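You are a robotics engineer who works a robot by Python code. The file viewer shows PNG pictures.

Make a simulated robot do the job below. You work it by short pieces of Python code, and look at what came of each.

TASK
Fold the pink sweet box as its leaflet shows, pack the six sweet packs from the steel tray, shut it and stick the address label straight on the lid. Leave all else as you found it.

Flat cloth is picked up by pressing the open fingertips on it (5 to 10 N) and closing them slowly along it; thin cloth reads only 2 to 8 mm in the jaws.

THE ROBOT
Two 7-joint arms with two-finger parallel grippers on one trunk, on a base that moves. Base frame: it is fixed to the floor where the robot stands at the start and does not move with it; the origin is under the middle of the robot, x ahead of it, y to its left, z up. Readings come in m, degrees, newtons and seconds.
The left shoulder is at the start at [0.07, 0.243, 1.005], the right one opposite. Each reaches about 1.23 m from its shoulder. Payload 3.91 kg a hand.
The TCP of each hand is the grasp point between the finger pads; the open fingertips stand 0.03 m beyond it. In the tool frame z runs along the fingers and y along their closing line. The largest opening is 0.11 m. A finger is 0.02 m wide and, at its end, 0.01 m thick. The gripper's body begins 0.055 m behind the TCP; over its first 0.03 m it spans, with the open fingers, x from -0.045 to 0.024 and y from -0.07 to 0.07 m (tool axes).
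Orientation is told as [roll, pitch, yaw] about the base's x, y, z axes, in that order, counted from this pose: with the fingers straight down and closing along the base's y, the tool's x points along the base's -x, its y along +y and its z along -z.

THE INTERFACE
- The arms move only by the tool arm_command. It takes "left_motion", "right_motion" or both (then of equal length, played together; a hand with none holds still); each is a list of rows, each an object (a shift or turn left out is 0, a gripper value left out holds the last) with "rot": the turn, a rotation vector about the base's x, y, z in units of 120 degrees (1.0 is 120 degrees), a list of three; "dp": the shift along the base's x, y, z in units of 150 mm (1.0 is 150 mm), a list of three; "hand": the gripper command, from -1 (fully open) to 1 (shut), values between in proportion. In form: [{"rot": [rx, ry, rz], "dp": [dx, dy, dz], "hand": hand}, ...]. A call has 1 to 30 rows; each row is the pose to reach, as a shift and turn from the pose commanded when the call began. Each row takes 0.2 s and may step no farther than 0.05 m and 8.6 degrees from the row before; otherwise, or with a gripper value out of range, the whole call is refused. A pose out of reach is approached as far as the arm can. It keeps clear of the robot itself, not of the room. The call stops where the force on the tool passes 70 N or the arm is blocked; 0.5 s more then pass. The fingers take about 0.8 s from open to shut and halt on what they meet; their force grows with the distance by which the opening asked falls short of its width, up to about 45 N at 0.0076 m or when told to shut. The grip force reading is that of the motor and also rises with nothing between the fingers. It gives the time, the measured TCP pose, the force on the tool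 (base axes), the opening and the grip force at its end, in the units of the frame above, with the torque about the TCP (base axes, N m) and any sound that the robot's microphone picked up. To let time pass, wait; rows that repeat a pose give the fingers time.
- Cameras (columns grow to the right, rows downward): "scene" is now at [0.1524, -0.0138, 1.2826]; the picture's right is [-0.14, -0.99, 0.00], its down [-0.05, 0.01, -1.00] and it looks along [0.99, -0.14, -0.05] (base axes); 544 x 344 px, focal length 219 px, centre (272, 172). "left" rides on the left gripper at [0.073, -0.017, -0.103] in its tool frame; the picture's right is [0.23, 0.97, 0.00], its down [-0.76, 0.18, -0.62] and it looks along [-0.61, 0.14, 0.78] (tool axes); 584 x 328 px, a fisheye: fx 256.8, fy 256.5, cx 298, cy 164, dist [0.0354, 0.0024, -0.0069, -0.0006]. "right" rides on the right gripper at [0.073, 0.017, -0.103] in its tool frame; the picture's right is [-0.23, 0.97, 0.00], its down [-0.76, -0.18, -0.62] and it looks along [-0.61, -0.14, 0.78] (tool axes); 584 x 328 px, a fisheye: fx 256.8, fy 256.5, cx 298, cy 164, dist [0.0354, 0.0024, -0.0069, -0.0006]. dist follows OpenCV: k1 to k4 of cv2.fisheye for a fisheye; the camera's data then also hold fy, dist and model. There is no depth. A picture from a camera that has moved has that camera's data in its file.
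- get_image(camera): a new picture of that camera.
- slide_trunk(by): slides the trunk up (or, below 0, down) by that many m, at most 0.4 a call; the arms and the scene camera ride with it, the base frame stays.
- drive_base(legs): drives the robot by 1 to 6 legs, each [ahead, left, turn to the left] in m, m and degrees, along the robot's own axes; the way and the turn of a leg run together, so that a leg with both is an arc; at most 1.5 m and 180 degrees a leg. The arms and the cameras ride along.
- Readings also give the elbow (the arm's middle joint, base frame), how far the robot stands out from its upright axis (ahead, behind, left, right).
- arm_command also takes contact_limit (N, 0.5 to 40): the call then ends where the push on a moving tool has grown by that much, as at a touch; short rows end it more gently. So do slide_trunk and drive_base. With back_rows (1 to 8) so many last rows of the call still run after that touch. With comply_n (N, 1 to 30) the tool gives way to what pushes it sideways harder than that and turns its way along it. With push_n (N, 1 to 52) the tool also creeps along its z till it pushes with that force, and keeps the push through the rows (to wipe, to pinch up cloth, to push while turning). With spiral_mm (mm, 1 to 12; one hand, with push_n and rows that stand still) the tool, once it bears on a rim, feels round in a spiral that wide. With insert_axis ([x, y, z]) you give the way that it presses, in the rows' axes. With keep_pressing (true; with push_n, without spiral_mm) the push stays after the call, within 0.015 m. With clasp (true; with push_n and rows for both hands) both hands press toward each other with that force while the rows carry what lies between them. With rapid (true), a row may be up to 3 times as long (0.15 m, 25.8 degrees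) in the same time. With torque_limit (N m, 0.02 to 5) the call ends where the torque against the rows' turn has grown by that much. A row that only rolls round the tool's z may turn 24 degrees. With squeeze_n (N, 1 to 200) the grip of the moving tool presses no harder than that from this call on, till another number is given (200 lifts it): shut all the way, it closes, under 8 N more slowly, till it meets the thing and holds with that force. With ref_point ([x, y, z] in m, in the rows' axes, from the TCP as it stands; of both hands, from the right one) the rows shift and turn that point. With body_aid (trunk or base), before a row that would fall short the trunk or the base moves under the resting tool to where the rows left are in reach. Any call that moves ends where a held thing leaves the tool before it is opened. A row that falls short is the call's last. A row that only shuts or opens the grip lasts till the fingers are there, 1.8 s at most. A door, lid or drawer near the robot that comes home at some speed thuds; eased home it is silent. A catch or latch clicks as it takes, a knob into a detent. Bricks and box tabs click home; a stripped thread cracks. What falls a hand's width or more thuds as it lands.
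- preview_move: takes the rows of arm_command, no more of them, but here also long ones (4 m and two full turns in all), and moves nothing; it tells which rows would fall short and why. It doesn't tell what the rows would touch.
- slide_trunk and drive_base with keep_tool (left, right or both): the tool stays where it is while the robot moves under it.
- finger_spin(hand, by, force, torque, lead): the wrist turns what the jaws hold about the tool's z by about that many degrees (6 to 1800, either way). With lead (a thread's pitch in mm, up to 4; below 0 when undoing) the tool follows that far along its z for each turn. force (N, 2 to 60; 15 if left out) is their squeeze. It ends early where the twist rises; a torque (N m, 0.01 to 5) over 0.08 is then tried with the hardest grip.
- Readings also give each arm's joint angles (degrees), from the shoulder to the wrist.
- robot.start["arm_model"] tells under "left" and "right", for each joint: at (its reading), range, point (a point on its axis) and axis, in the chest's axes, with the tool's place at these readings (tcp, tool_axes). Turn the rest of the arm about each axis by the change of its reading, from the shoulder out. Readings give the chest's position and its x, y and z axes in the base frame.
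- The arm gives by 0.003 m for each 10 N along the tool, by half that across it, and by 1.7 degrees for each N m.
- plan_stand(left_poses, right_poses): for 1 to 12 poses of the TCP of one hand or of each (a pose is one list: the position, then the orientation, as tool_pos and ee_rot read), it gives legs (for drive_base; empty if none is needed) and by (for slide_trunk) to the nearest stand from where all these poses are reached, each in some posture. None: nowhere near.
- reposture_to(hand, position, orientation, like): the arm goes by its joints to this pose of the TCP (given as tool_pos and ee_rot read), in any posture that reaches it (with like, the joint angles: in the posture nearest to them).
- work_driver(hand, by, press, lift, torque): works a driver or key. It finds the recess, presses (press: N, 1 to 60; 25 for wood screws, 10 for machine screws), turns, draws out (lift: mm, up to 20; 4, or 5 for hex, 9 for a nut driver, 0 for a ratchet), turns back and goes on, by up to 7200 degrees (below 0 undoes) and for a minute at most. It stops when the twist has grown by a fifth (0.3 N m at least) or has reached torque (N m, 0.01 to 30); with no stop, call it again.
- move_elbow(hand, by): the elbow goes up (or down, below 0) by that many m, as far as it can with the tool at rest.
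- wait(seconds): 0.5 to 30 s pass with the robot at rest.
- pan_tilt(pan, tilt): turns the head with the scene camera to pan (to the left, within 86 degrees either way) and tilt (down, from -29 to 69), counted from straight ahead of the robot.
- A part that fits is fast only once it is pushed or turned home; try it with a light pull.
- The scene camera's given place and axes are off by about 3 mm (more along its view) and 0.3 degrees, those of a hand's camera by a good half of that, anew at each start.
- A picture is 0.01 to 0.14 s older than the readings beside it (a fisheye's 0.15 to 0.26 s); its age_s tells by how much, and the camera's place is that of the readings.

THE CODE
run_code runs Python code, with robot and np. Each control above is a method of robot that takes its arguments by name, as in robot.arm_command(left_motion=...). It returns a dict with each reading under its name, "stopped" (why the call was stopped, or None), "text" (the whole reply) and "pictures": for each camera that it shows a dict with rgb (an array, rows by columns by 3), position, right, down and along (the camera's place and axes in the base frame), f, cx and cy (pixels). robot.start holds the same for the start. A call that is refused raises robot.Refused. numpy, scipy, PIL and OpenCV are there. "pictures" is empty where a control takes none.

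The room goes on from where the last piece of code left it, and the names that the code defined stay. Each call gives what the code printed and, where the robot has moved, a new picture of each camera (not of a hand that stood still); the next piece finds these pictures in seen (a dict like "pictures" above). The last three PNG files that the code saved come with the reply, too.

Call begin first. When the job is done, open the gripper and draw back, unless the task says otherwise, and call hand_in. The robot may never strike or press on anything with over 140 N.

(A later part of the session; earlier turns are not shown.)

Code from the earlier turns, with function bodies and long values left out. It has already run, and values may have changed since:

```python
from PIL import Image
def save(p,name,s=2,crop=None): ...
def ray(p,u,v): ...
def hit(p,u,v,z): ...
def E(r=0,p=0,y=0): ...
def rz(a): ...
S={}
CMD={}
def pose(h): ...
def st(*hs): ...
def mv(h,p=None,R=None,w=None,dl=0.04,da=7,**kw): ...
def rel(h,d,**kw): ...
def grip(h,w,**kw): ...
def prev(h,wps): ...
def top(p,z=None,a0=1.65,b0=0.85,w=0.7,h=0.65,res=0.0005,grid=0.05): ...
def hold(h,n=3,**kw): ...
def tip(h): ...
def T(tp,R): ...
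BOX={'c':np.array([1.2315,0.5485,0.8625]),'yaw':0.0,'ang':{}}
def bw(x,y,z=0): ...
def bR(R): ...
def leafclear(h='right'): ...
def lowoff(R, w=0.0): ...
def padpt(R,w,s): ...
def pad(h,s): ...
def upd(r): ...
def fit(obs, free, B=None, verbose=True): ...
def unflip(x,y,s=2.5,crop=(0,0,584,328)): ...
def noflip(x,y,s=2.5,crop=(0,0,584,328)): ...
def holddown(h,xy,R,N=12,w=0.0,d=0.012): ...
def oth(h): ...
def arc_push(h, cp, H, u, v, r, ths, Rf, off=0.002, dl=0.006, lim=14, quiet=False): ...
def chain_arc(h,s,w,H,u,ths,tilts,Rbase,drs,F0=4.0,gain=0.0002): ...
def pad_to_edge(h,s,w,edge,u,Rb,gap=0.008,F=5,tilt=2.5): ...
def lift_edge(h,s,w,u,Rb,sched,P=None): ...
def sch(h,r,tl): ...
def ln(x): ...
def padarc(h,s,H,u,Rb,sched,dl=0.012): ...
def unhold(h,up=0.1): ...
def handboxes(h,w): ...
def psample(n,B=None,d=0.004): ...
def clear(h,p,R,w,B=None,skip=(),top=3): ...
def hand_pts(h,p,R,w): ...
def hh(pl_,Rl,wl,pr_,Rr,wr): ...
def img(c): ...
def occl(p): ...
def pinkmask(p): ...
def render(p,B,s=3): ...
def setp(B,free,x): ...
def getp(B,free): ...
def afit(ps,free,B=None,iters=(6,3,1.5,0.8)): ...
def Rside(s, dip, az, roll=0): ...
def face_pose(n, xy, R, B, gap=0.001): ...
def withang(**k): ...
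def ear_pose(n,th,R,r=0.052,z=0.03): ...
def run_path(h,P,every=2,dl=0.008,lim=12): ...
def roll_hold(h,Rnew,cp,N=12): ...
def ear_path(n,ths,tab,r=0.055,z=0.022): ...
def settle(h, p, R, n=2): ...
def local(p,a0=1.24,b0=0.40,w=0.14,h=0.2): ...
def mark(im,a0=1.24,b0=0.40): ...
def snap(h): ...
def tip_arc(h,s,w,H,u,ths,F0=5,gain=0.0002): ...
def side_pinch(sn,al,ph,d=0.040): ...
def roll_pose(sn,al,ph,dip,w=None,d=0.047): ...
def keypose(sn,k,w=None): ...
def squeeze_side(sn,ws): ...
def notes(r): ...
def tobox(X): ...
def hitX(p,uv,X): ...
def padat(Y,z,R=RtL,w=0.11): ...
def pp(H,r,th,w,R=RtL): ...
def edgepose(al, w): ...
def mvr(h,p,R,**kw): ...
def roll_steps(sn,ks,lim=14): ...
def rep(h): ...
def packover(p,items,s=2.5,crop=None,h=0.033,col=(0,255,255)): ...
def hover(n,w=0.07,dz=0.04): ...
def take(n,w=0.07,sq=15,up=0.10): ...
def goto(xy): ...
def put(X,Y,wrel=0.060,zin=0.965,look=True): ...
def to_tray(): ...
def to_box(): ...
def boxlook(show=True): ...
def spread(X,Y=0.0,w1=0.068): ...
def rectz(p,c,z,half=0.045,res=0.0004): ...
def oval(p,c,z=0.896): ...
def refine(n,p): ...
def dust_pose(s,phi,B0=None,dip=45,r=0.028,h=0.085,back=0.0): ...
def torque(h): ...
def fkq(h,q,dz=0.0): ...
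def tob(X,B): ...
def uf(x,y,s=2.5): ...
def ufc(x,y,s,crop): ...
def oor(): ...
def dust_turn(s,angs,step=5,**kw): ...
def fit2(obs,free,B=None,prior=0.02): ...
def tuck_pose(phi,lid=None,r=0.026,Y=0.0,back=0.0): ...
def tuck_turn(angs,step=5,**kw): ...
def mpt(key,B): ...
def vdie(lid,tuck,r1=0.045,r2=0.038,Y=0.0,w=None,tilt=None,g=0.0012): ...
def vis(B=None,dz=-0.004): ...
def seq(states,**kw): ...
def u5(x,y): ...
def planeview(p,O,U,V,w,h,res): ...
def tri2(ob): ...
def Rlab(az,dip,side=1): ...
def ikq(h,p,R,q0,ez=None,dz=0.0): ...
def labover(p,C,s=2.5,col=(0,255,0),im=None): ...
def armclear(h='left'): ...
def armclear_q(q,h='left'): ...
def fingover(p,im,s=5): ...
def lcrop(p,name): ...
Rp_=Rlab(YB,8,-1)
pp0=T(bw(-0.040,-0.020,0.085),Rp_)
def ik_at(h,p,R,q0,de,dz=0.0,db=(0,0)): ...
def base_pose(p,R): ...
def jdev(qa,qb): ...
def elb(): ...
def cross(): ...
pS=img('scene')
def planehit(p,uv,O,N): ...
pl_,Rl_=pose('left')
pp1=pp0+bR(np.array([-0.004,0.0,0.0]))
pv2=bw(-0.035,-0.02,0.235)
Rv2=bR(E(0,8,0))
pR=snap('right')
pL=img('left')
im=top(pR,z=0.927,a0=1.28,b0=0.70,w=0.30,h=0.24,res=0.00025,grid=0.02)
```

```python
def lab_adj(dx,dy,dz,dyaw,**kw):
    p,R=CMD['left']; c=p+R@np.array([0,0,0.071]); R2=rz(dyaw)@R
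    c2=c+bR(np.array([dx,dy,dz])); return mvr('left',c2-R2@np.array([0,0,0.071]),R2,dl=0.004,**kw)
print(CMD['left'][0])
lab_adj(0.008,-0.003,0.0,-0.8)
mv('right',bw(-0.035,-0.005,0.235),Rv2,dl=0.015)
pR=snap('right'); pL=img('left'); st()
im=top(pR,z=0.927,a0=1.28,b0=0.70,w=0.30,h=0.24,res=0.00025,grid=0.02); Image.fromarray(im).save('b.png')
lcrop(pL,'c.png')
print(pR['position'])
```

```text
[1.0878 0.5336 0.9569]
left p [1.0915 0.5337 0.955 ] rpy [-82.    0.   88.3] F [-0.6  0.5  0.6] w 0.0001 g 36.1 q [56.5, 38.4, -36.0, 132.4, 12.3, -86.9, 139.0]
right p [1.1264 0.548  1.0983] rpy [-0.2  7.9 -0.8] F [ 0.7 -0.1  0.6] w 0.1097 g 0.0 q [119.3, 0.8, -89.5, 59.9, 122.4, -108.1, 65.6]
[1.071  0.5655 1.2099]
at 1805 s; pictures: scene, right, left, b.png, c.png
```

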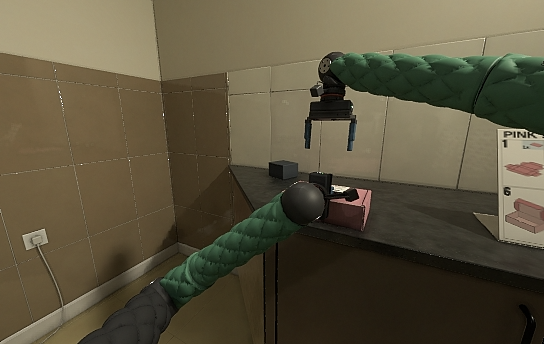

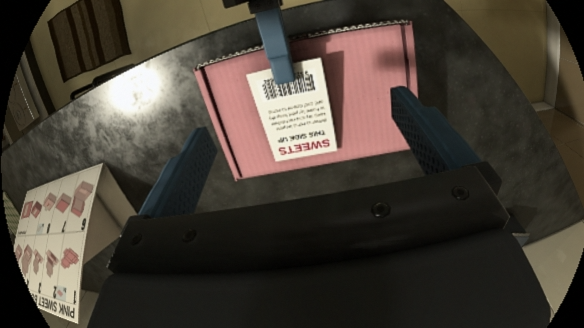

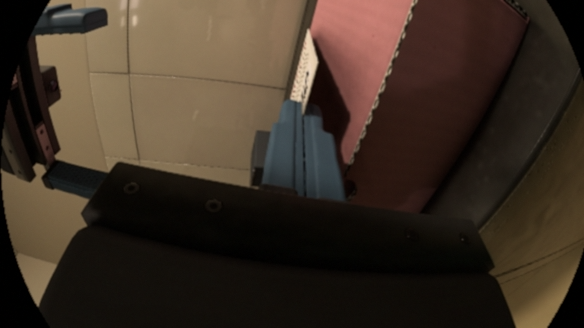

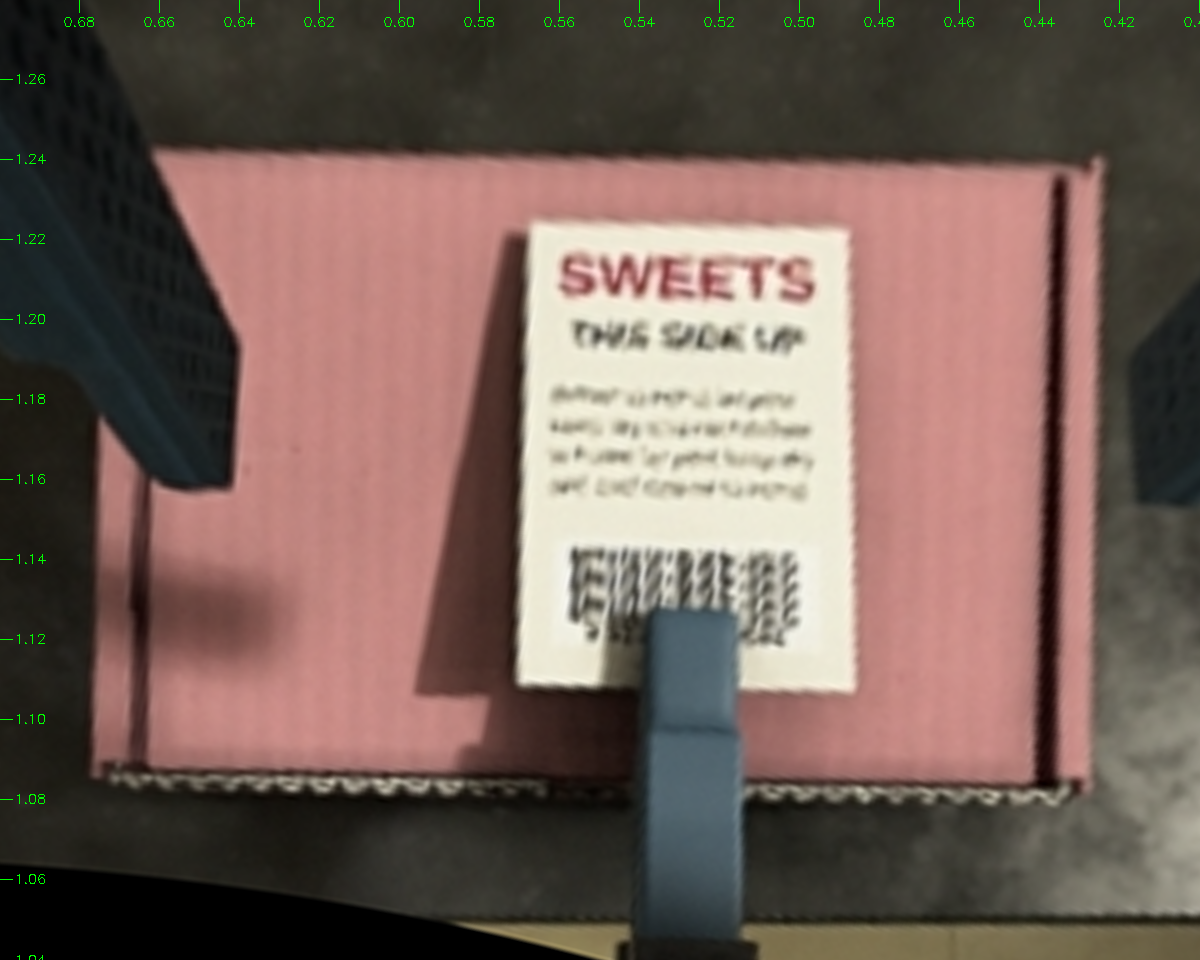

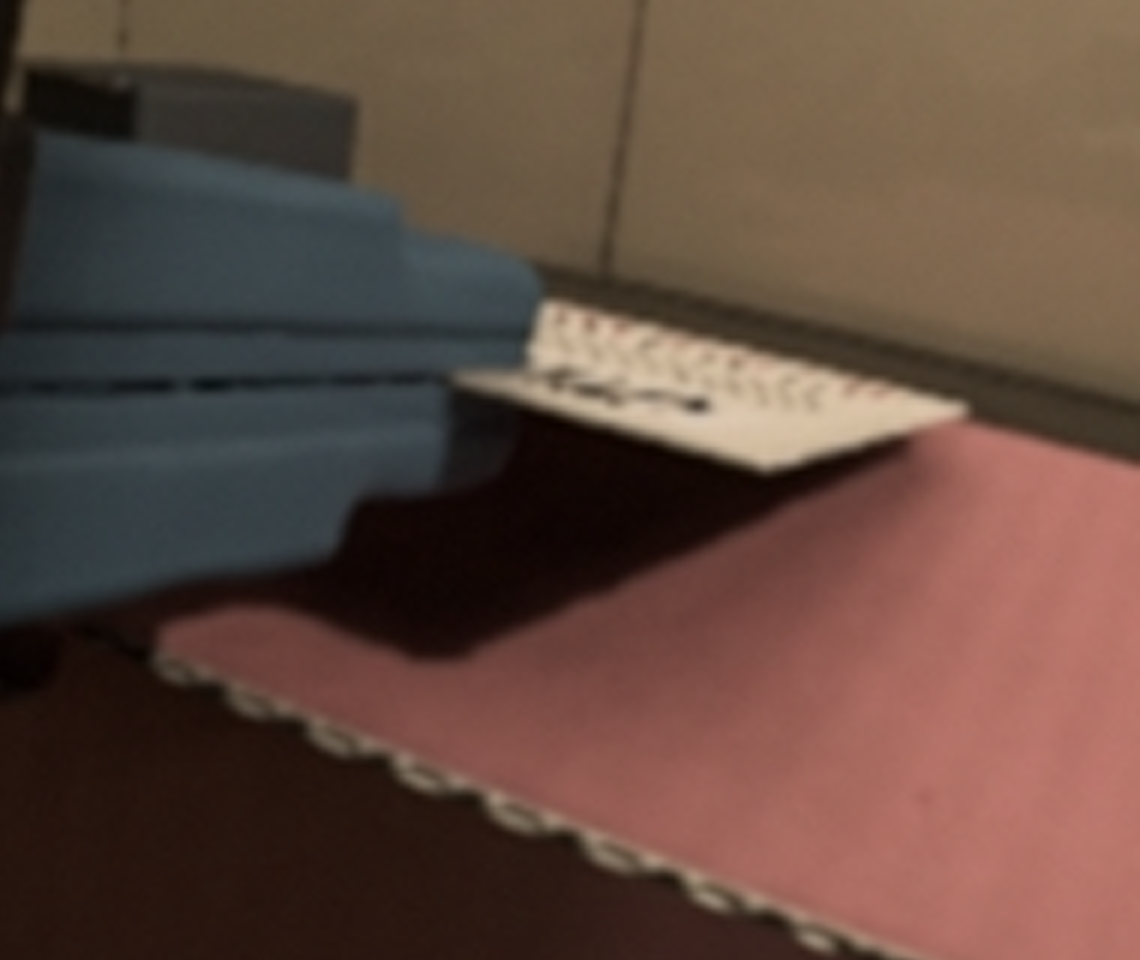

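```python
Rs_=bR(E(0,8,0))
ts_=np.array([1.088,0.532,0.9345])
pl_,Rl_=pose('left'); pl2=pl_+[0,0,-0.0045]
for w in (0.05,0.055):
  for back in (0,0.015,0.03,0.05):
    print(w,back,[hh(pl2-Rl_[:,2]*back,Rl_,0.006,T(ts_+[0,0,dz],Rs_),Rs_,w) for dz in (0,0.02,0.05,0.1)])
prev('right',[(T(ts_+[0,0,0.05],Rs_),Rs_),(T(ts_,Rs_),Rs_)])
print(handboxes('left',0.006)); print(leafclear('right'))
```

```text
0.05 0 [13, 13, 21, 31]
0.05 0.015 [13, 13, 21, 46]
0.05 0.03 [13, 13, 23, 60]
0.05 0.05 [15, 14, 24, 71]
0.055 0 [15, 15, 22, 31]
0.055 0.015 [15, 15, 23, 46]
0.055 0.03 [16, 16, 24, 60]
0.055 0.05 [18, 17, 25, 71]
every row is in reach
[('body', (-0.045, -0.072, -0.108), (0.024, 0.072, -0.055)), ('wrist', (-0.045, -0.045, -0.15), (0.045, 0.045, -0.108)), ('cam', (0.06, -0.044, -0.145), (0.11, 0.004, -0.095)), ('tip+1', (-0.01, 0.003, 0.002), (0.01, 0.013000000000000001, 0.03)), ('fing+1', (-0.0105, 0.003, -0.055), (0.0105, 0.017, 0.002)), ('tip-1', (-0.01, -0.013000000000000001, 0.002), (0.01, -0.003, 0.03)), ('fing-1', (-0.0105, -0.017, -0.055), (0.0105, -0.003, 0.002))]
0.365
at 1805 s; pictures: scene
```

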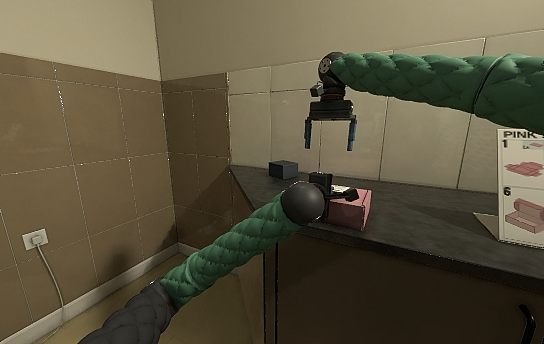

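```python
mv('right',T(ts_+[0,0,0.09],Rs_),Rs_,w=0.054,dl=0.015)
mv('right',T(ts_+[0,0,0.032],Rs_),Rs_,dl=0.008,contact_limit=3)
pR=snap('right'); pL=img('left'); st(); print(tip('right'),tip('left'))
save(np.ascontiguousarray(pR['rgb'][::-1,::-1]),'a.png',2.5)
save(np.rot90(pL['rgb'],-1).copy(),'c.png',2.5)
```

```text
left p [1.0914 0.5336 0.955 ] rpy [-82.    0.   88.3] F [-0.2 -0.   0.2] w 0.0001 g 35.7 q [56.3, 38.5, -36.0, 132.5, 12.2, -86.8, 139.0]
right p [1.0922 0.5316 0.9952] rpy [-0.2  8.  -0.9] F [0.7 0.2 0.1] w 0.0542 g 0.1 q [114.9, 7.1, -91.3, 76.3, 120.8, -99.8, 72.5]
[1.0881 0.5315 0.9655] [1.1211 0.5328 0.9508]
at 1810 s; pictures: scene, right, a.png, c.png
```

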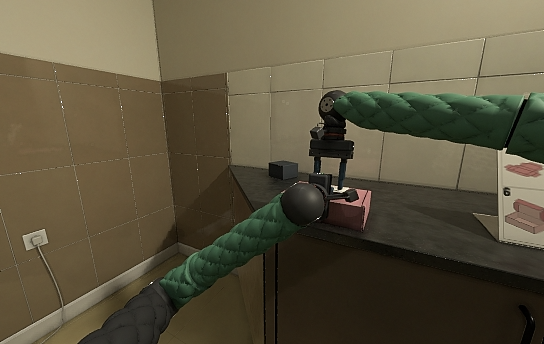

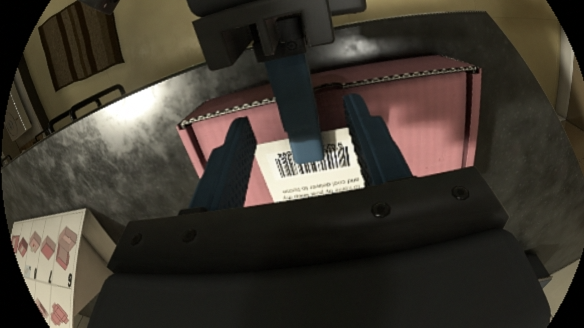

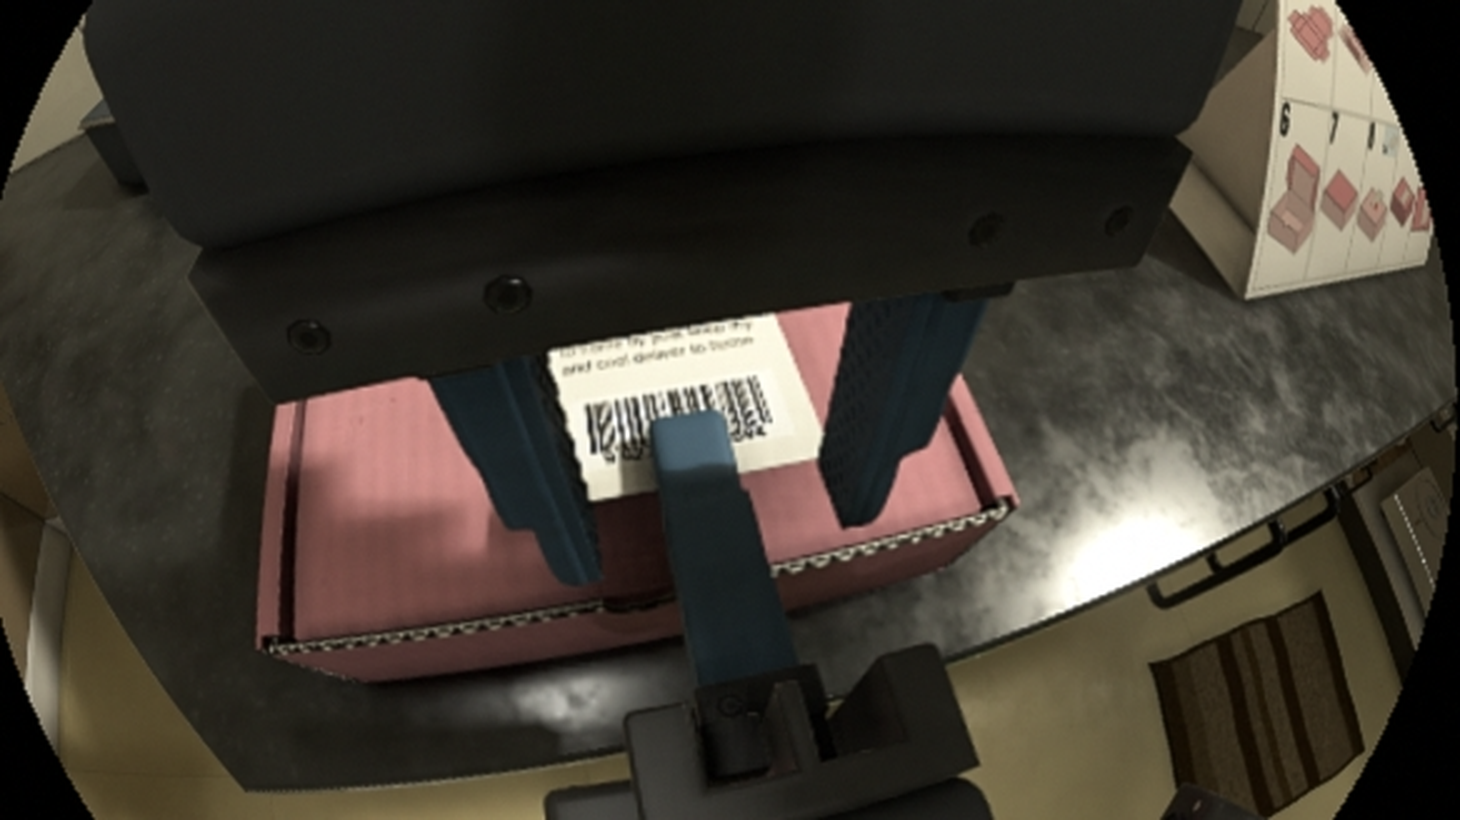

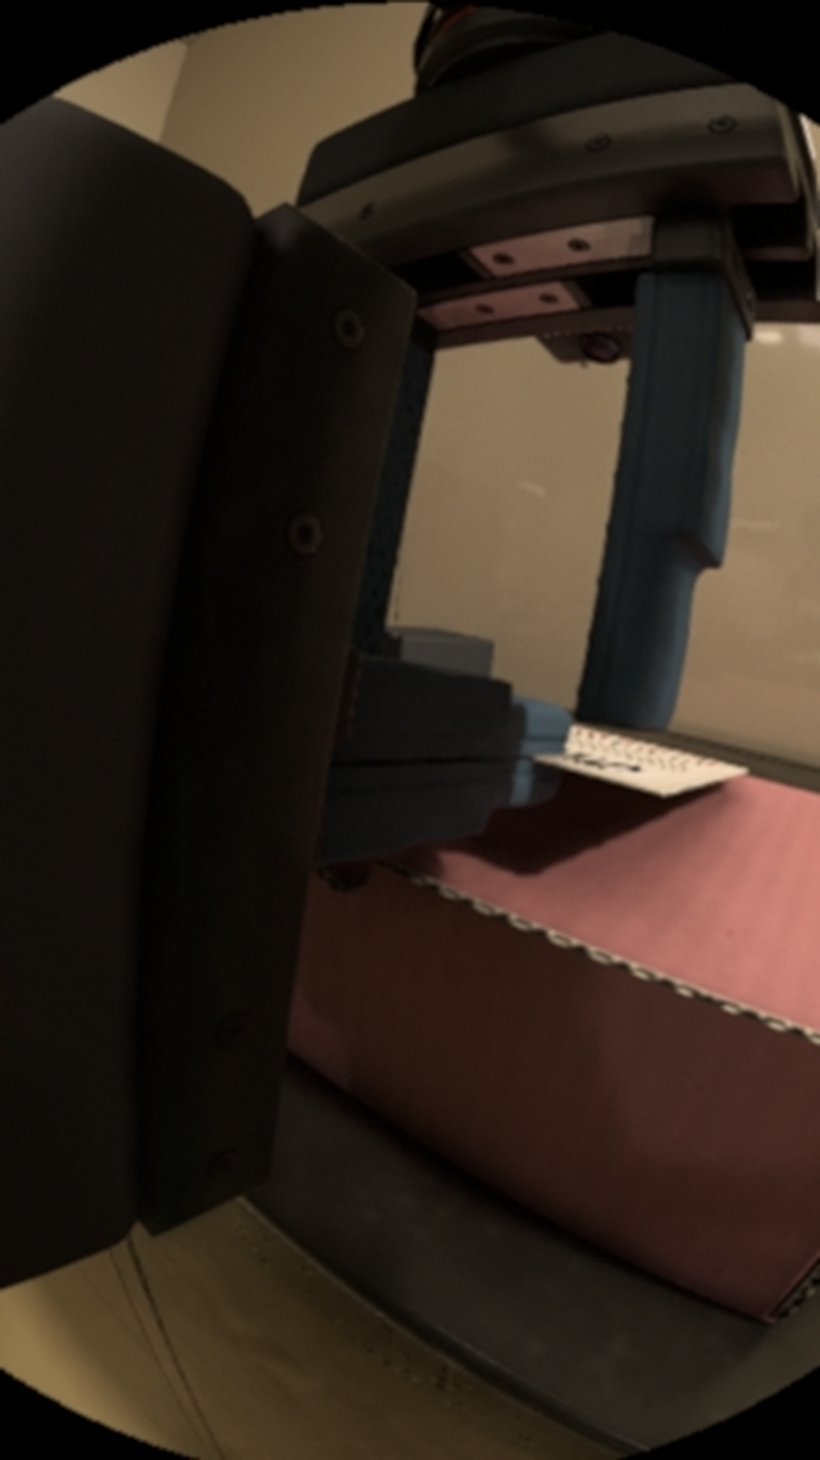

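```python
pl_,Rl_=pose('left')
for dz in (0,-0.003):
    print([np.round(planehit(pR,uf(*c),pl_+[0,0,dz],Rl_[:,1]),4) for c in [(590,502),(657,490),(742,474),(818,459)]])
lab_adj(0,0,-0.004,0,contact_limit=2)
hold('left',2)
mv('right',T(ts_+[0,0,0.012],Rs_),Rs_,dl=0.004,contact_limit=2)
pR=snap('right'); pL=img('left'); st(); print(tip('right'),tip('left'))
save(np.ascontiguousarray(pR['rgb'][::-1,::-1]),'a.png',5,crop=(170,100,410,270))
lcrop(pL,'c.png')
```

```text
[array([1.1039, 0.5604, 0.9534]), array([1.1035, 0.5424, 0.9533]), array([1.103 , 0.5193, 0.9533]), array([1.1026, 0.4977, 0.9533])]
[array([1.1053, 0.5606, 0.9502]), array([1.1049, 0.5423, 0.9501]), array([1.1044, 0.5187, 0.9501]), array([1.104 , 0.4966, 0.9501])]
left p [1.0932 0.5331 0.9499] rpy [-82.    0.   88.3] F [0.7 0.2 0.1] w 0.0001 g 35.7 q [55.8, 38.5, -36.1, 132.5, 11.8, -86.5, 139.1]
right p [1.094  0.5293 0.9754] rpy [-0.2  8.  -0.9] F [-0.4  0.6 -0.2] w 0.0542 g 0.0 q [113.7, 7.6, -91.6, 77.7, 119.8, -98.7, 73.0]
[1.0898 0.5293 0.9457] [1.1229 0.5322 0.9457]
at 1814 s; pictures: scene, right, left, a.png, c.png
```

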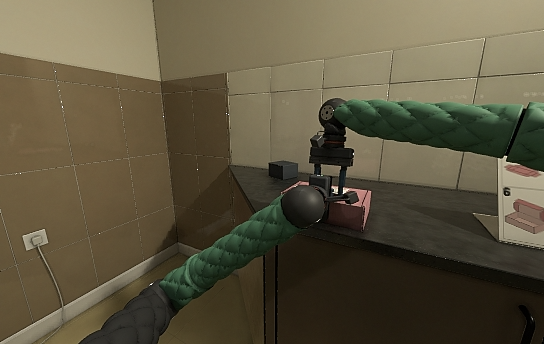

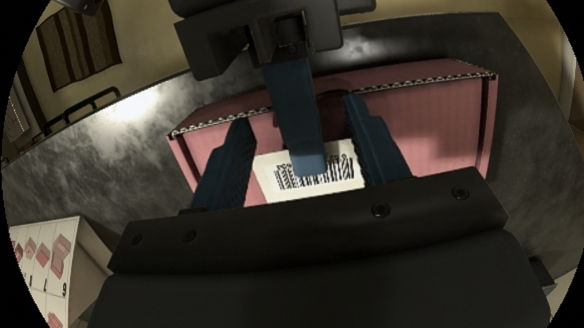

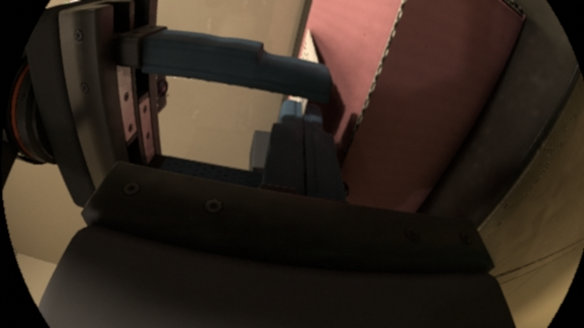

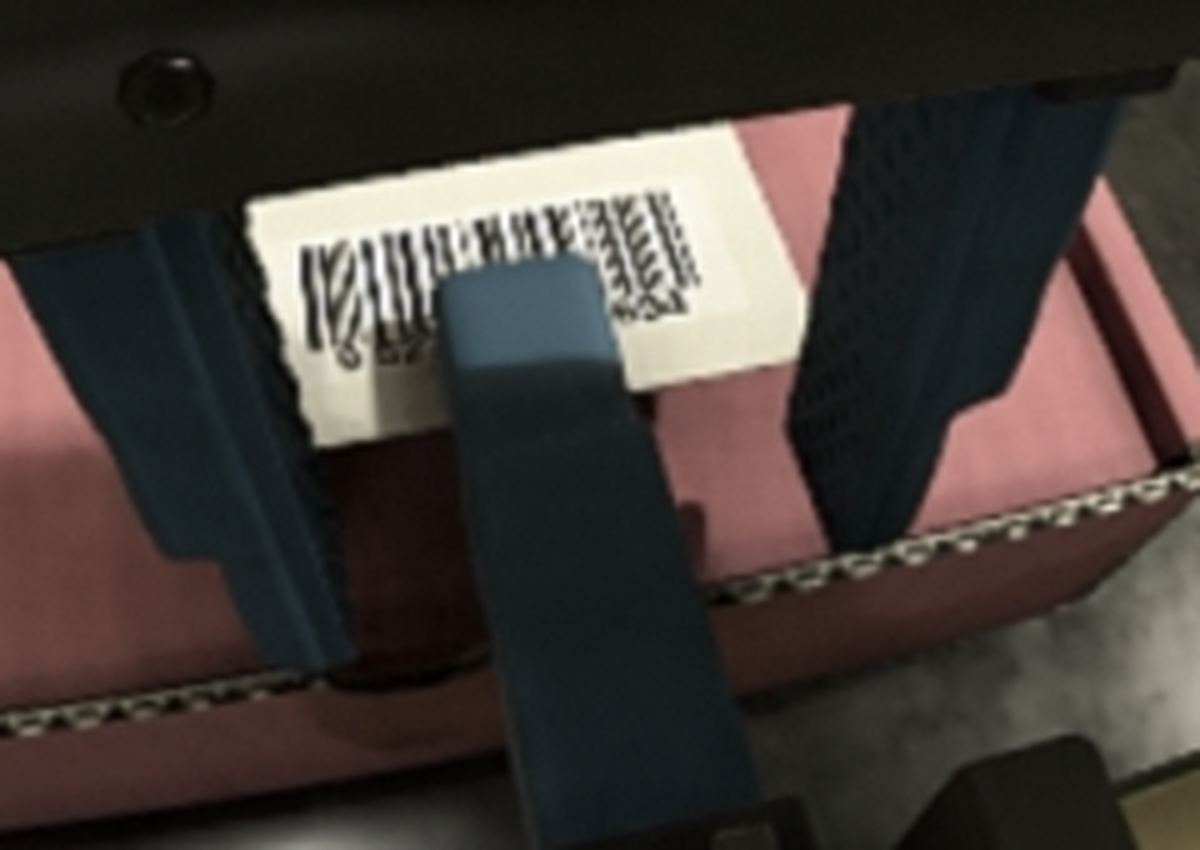

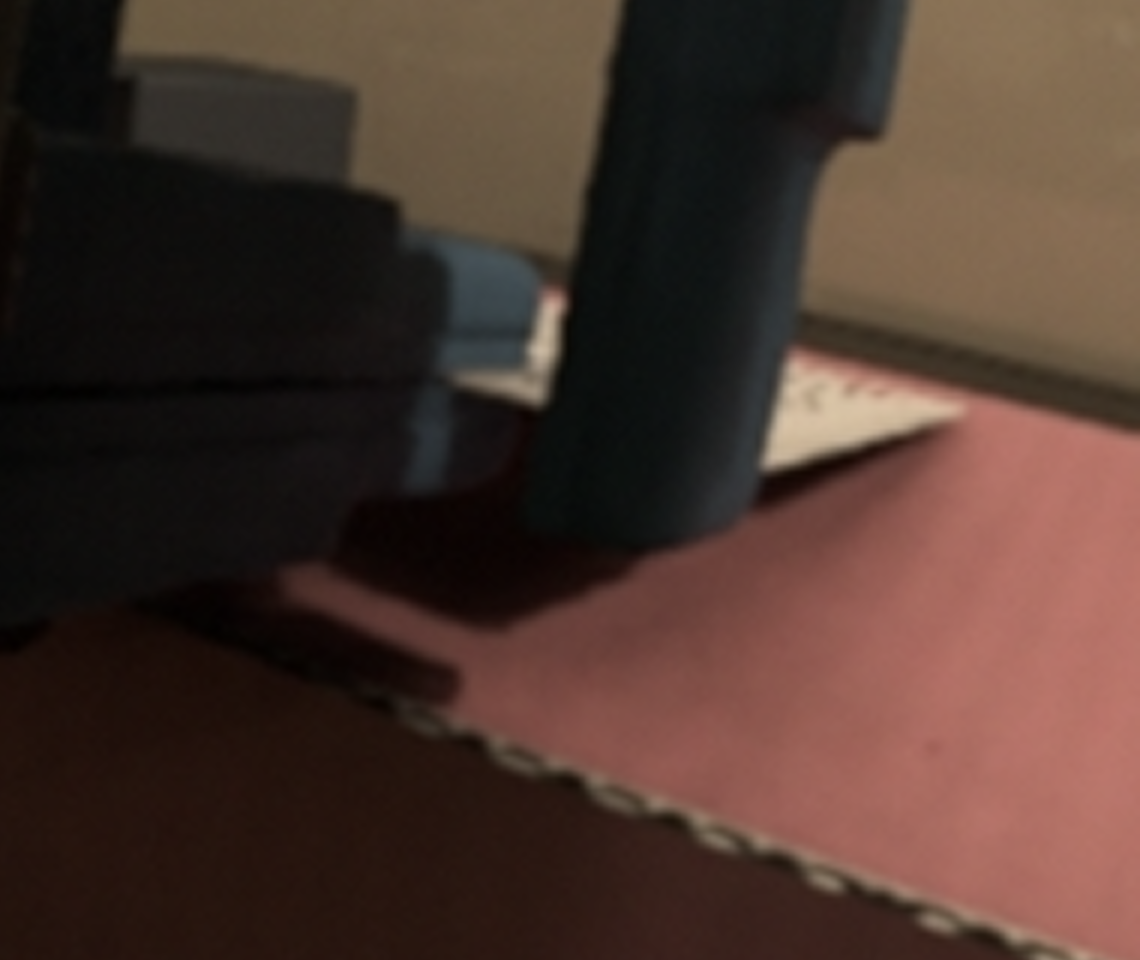

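```python
def ufc5(x,y,x0=170,y0=100,s=5): return np.array([583-(x0+(x+.5)/s-.5),327-(y0+(y+.5)/s-.5)])
pl_,Rl_=pose('left'); pr_,Rr_=pose('right')
for dz in (0,-0.003):
    Q=[planehit(pR,ufc5(*c),pl_+[0,0,dz],Rl_[:,1]) for c in [(316,447),(455,426),(632,392),(797,359)]]
    print([np.round(q,4) for q in Q]); print('  tool',[np.round(Rr_.T@(q-pr_),4) for q in Q])
# where the camera sees the finger's far lower corner
for c in [(788,430),(835,553),(357,660)]:
    s_=1 if c[0]<500 else -1
    q=planehit(pR,ufc5(*c),pr_+Rr_@[0,0,0.03],Rr_[:,2]); print(c,np.round(Rr_.T@(q-pr_),4))
print(CMD['right'][0],pr_)
```

```text
[array([1.1049, 0.5587, 0.9484]), array([1.104 , 0.5415, 0.9484]), array([1.1038, 0.5192, 0.9484]), array([1.1036, 0.4973, 0.9483])]
  tool [array([-0.0141,  0.0296,  0.0252]), array([-0.0135,  0.0124,  0.0253]), array([-0.0136, -0.0099,  0.0254]), array([-0.0138, -0.0318,  0.0256])]
[array([1.1065, 0.5589, 0.9451]), array([1.1056, 0.5414, 0.9452]), array([1.1053, 0.5185, 0.9451]), array([1.1052, 0.4961, 0.9451])]
  tool [array([-0.0161,  0.0299,  0.0282]), array([-0.0155,  0.0123,  0.0283]), array([-0.0156, -0.0105,  0.0284]), array([-0.0158, -0.0329,  0.0285])]
(788, 430) [-0.0064 -0.0287  0.03  ]
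(835, 553) [ 0.0119 -0.0286  0.03  ]
(357, 660) [0.0126 0.0289 0.03  ]
[1.0922 0.5319 0.9762] [1.094  0.5293 0.9754]
at 1814 s; pictures: none, as the robot has not moved
```

```python
rel('right',[0.0,0,-0.0115],dl=0.003,contact_limit=2)
print(S.get('stopped'))
rel('right',[0.0025,0,0],dl=0.002,contact_limit=2)
pR=snap('right'); pL=img('left'); st(); print(tip('right'),tip('left'))
save(np.ascontiguousarray(pR['rgb'][::-1,::-1]),'a.png',5,crop=(170,100,410,270))
lcrop(pL,'c.png')
```

```text
None
left p [1.0932 0.5331 0.9499] rpy [-82.    0.   88.3] F [ 0.3  0.3 -0.2] w 0.0001 g 36.4 q [55.8, 38.5, -36.1, 132.5, 11.8, -86.5, 139.1]
right p [1.0965 0.5314 0.9638] rpy [-0.2  8.  -0.9] F [0.5 0.5 0.2] w 0.0542 g 0.0 q [112.9, 7.6, -91.8, 78.1, 119.1, -98.1, 73.1]
[1.0924 0.5313 0.9341] [1.1229 0.5322 0.9457]
at 1817 s; pictures: scene, right, a.png, c.png
```

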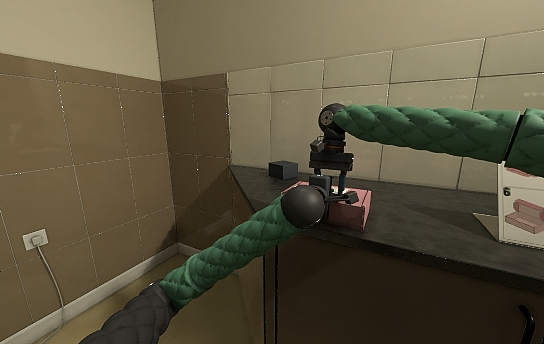

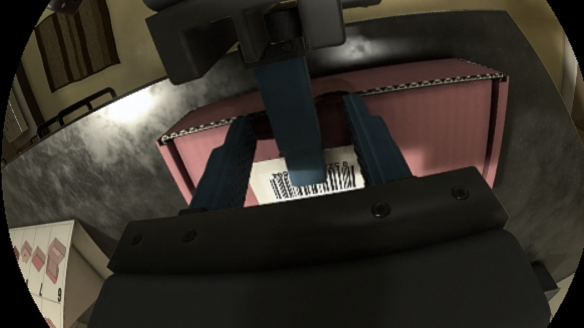

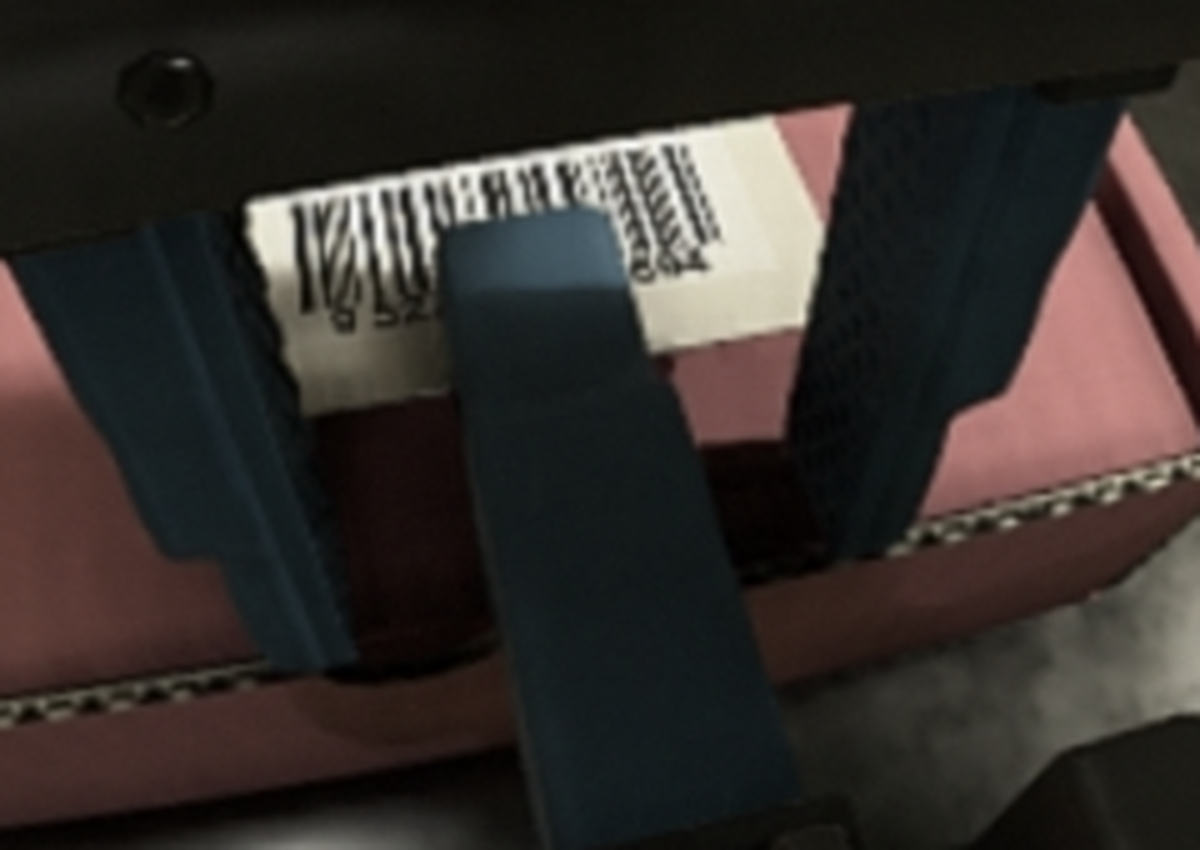

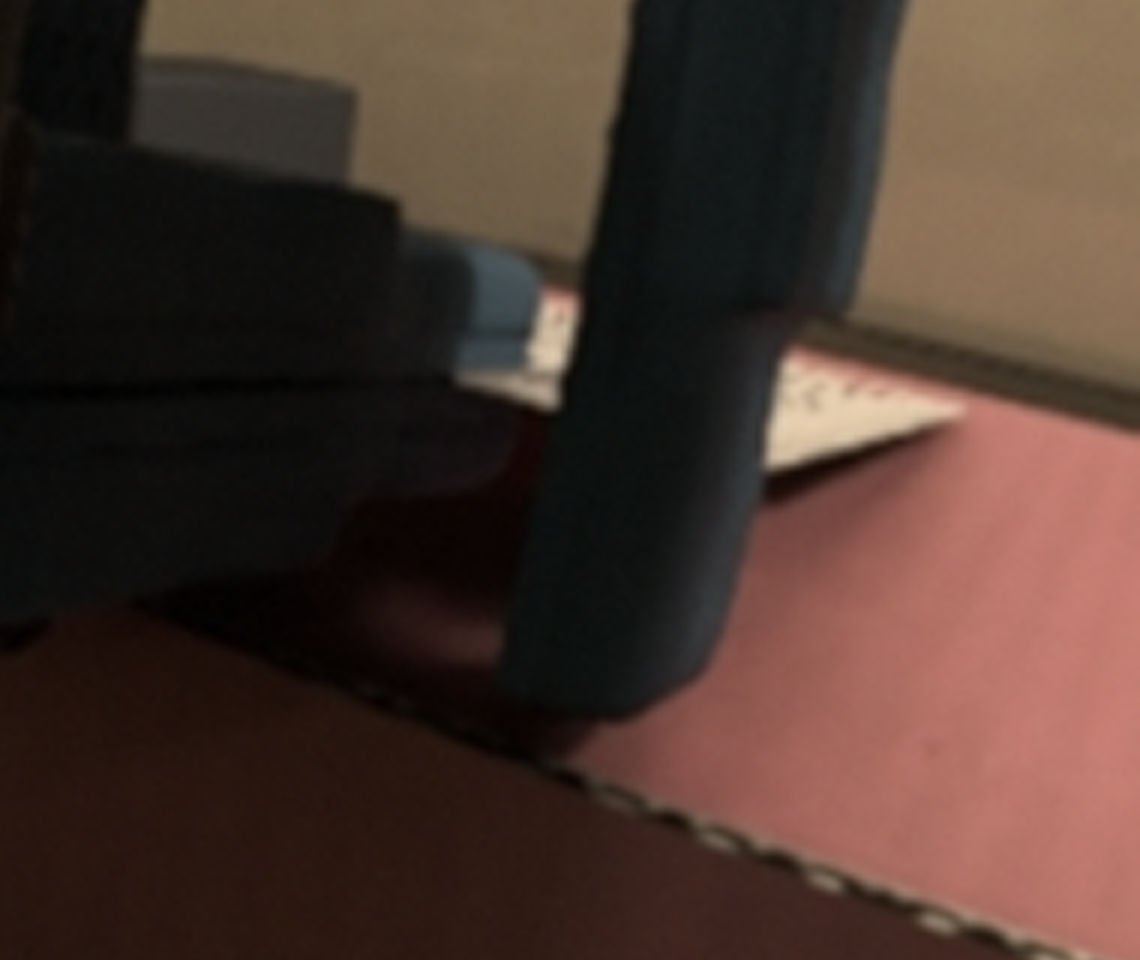

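```python
grip('left',0.0055); hold('left',4)
pR=img('right'); pL=img('left'); st()
save(np.ascontiguousarray(pR['rgb'][::-1,::-1]),'a.png',5,crop=(170,100,410,270))
lcrop(pL,'c.png')
```

```text
left p [1.0924 0.5333 0.9495] rpy [-81.7   0.4  88.3] F [-1.2  1.3 -0.1] w 0.0071 g 0.0 q [55.8, 38.4, -35.9, 132.5, 12.0, -86.7, 139.1]
right p [1.0966 0.5314 0.9638] rpy [-0.2  8.  -0.9] F [-0.   0.1 -1. ] w 0.0542 g 0.1 q [112.9, 7.6, -91.8, 78.1, 119.1, -98.1, 73.1]
at 1819 s; pictures: scene, left, a.png, c.png
```

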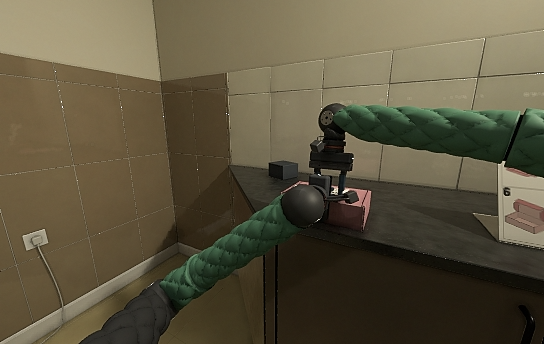

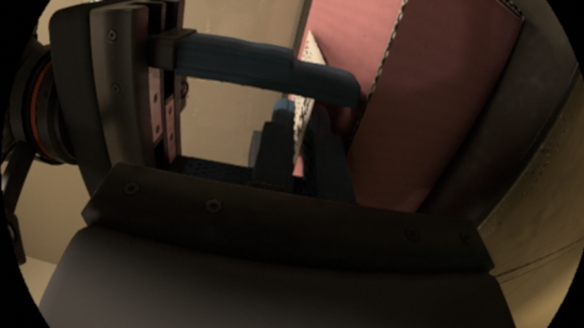

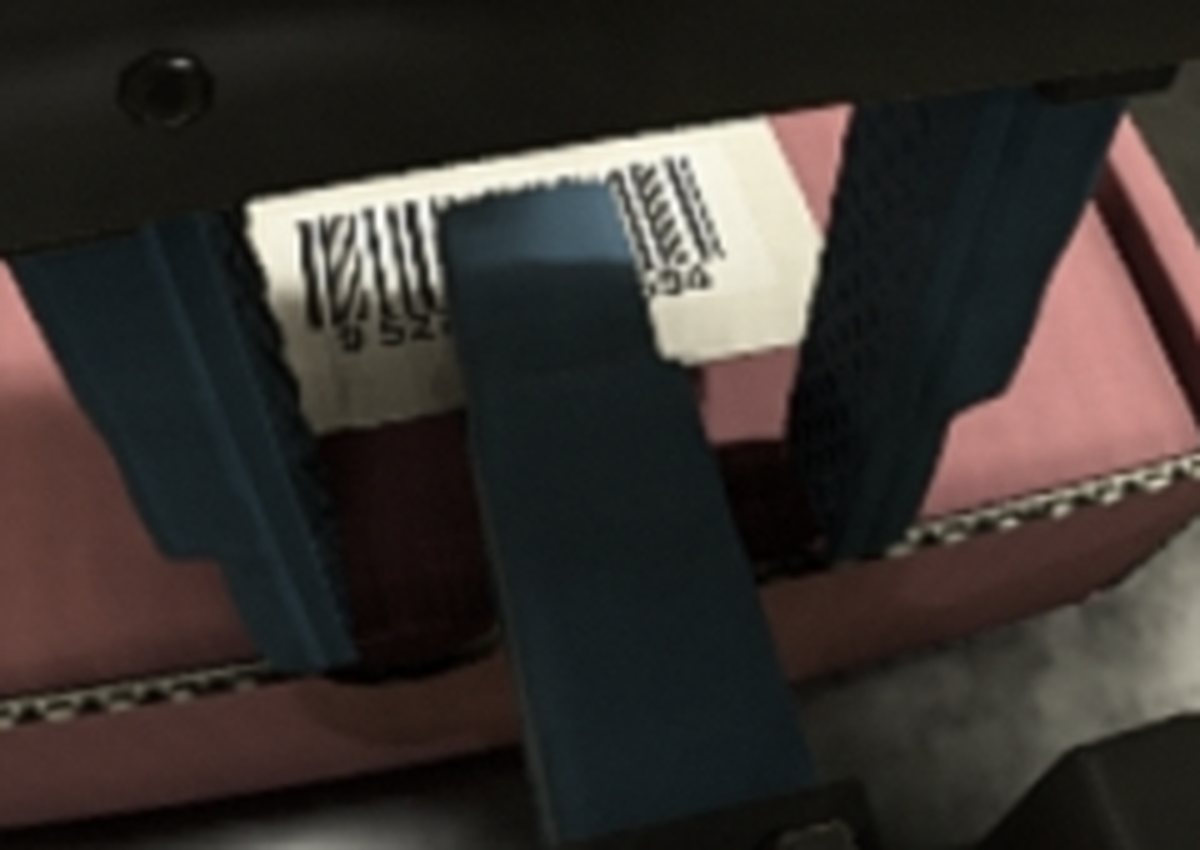

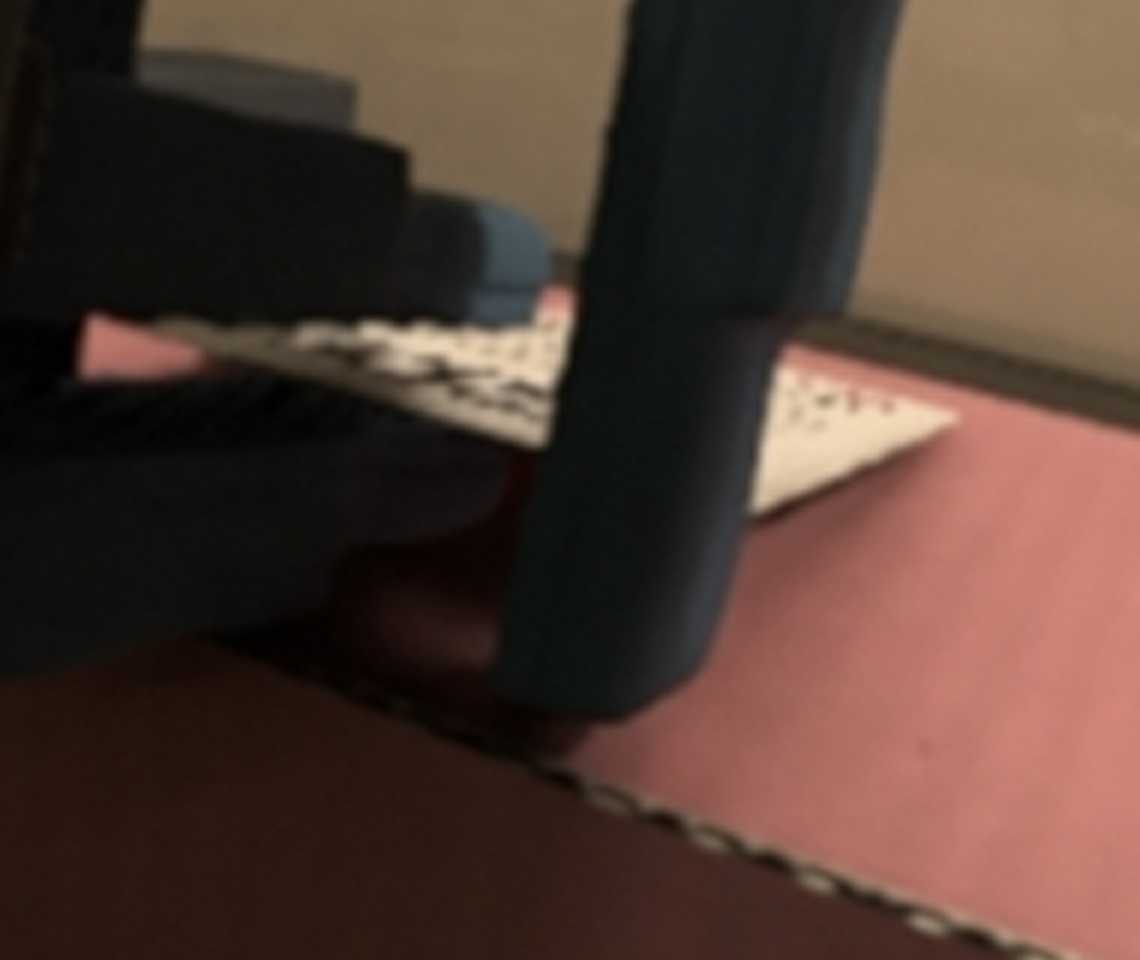

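```python
zl=CMD['left'][1][:,2]
mvr('left',CMD['left'][0]-zl*0.011,CMD['left'][1],dl=0.0015,contact_limit=3)
pL=snap('left'); pR=img('right'); st(); print(armclear('left'))
save(np.ascontiguousarray(pR['rgb'][::-1,::-1]),'a.png',5,crop=(170,100,410,270))
lcrop(pL,'c.png')
```

```text
left p [1.0811 0.533  0.9532] rpy [-81.7   0.4  88.3] F [0.3 0.4 0.5] w 0.0071 g 0.1 q [56.0, 38.8, -35.8, 133.7, 12.4, -87.7, 139.5]
right p [1.0966 0.5313 0.9638] rpy [-0.2  8.  -0.9] F [ 1.  -0.5 -0.2] w 0.0542 g 0.1 q [113.4, 7.6, -92.4, 78.0, 119.7, -97.7, 72.8]
[np.float64(0.3), np.float64(0.184)]
at 1822 s; pictures: scene, left, a.png, c.png
```

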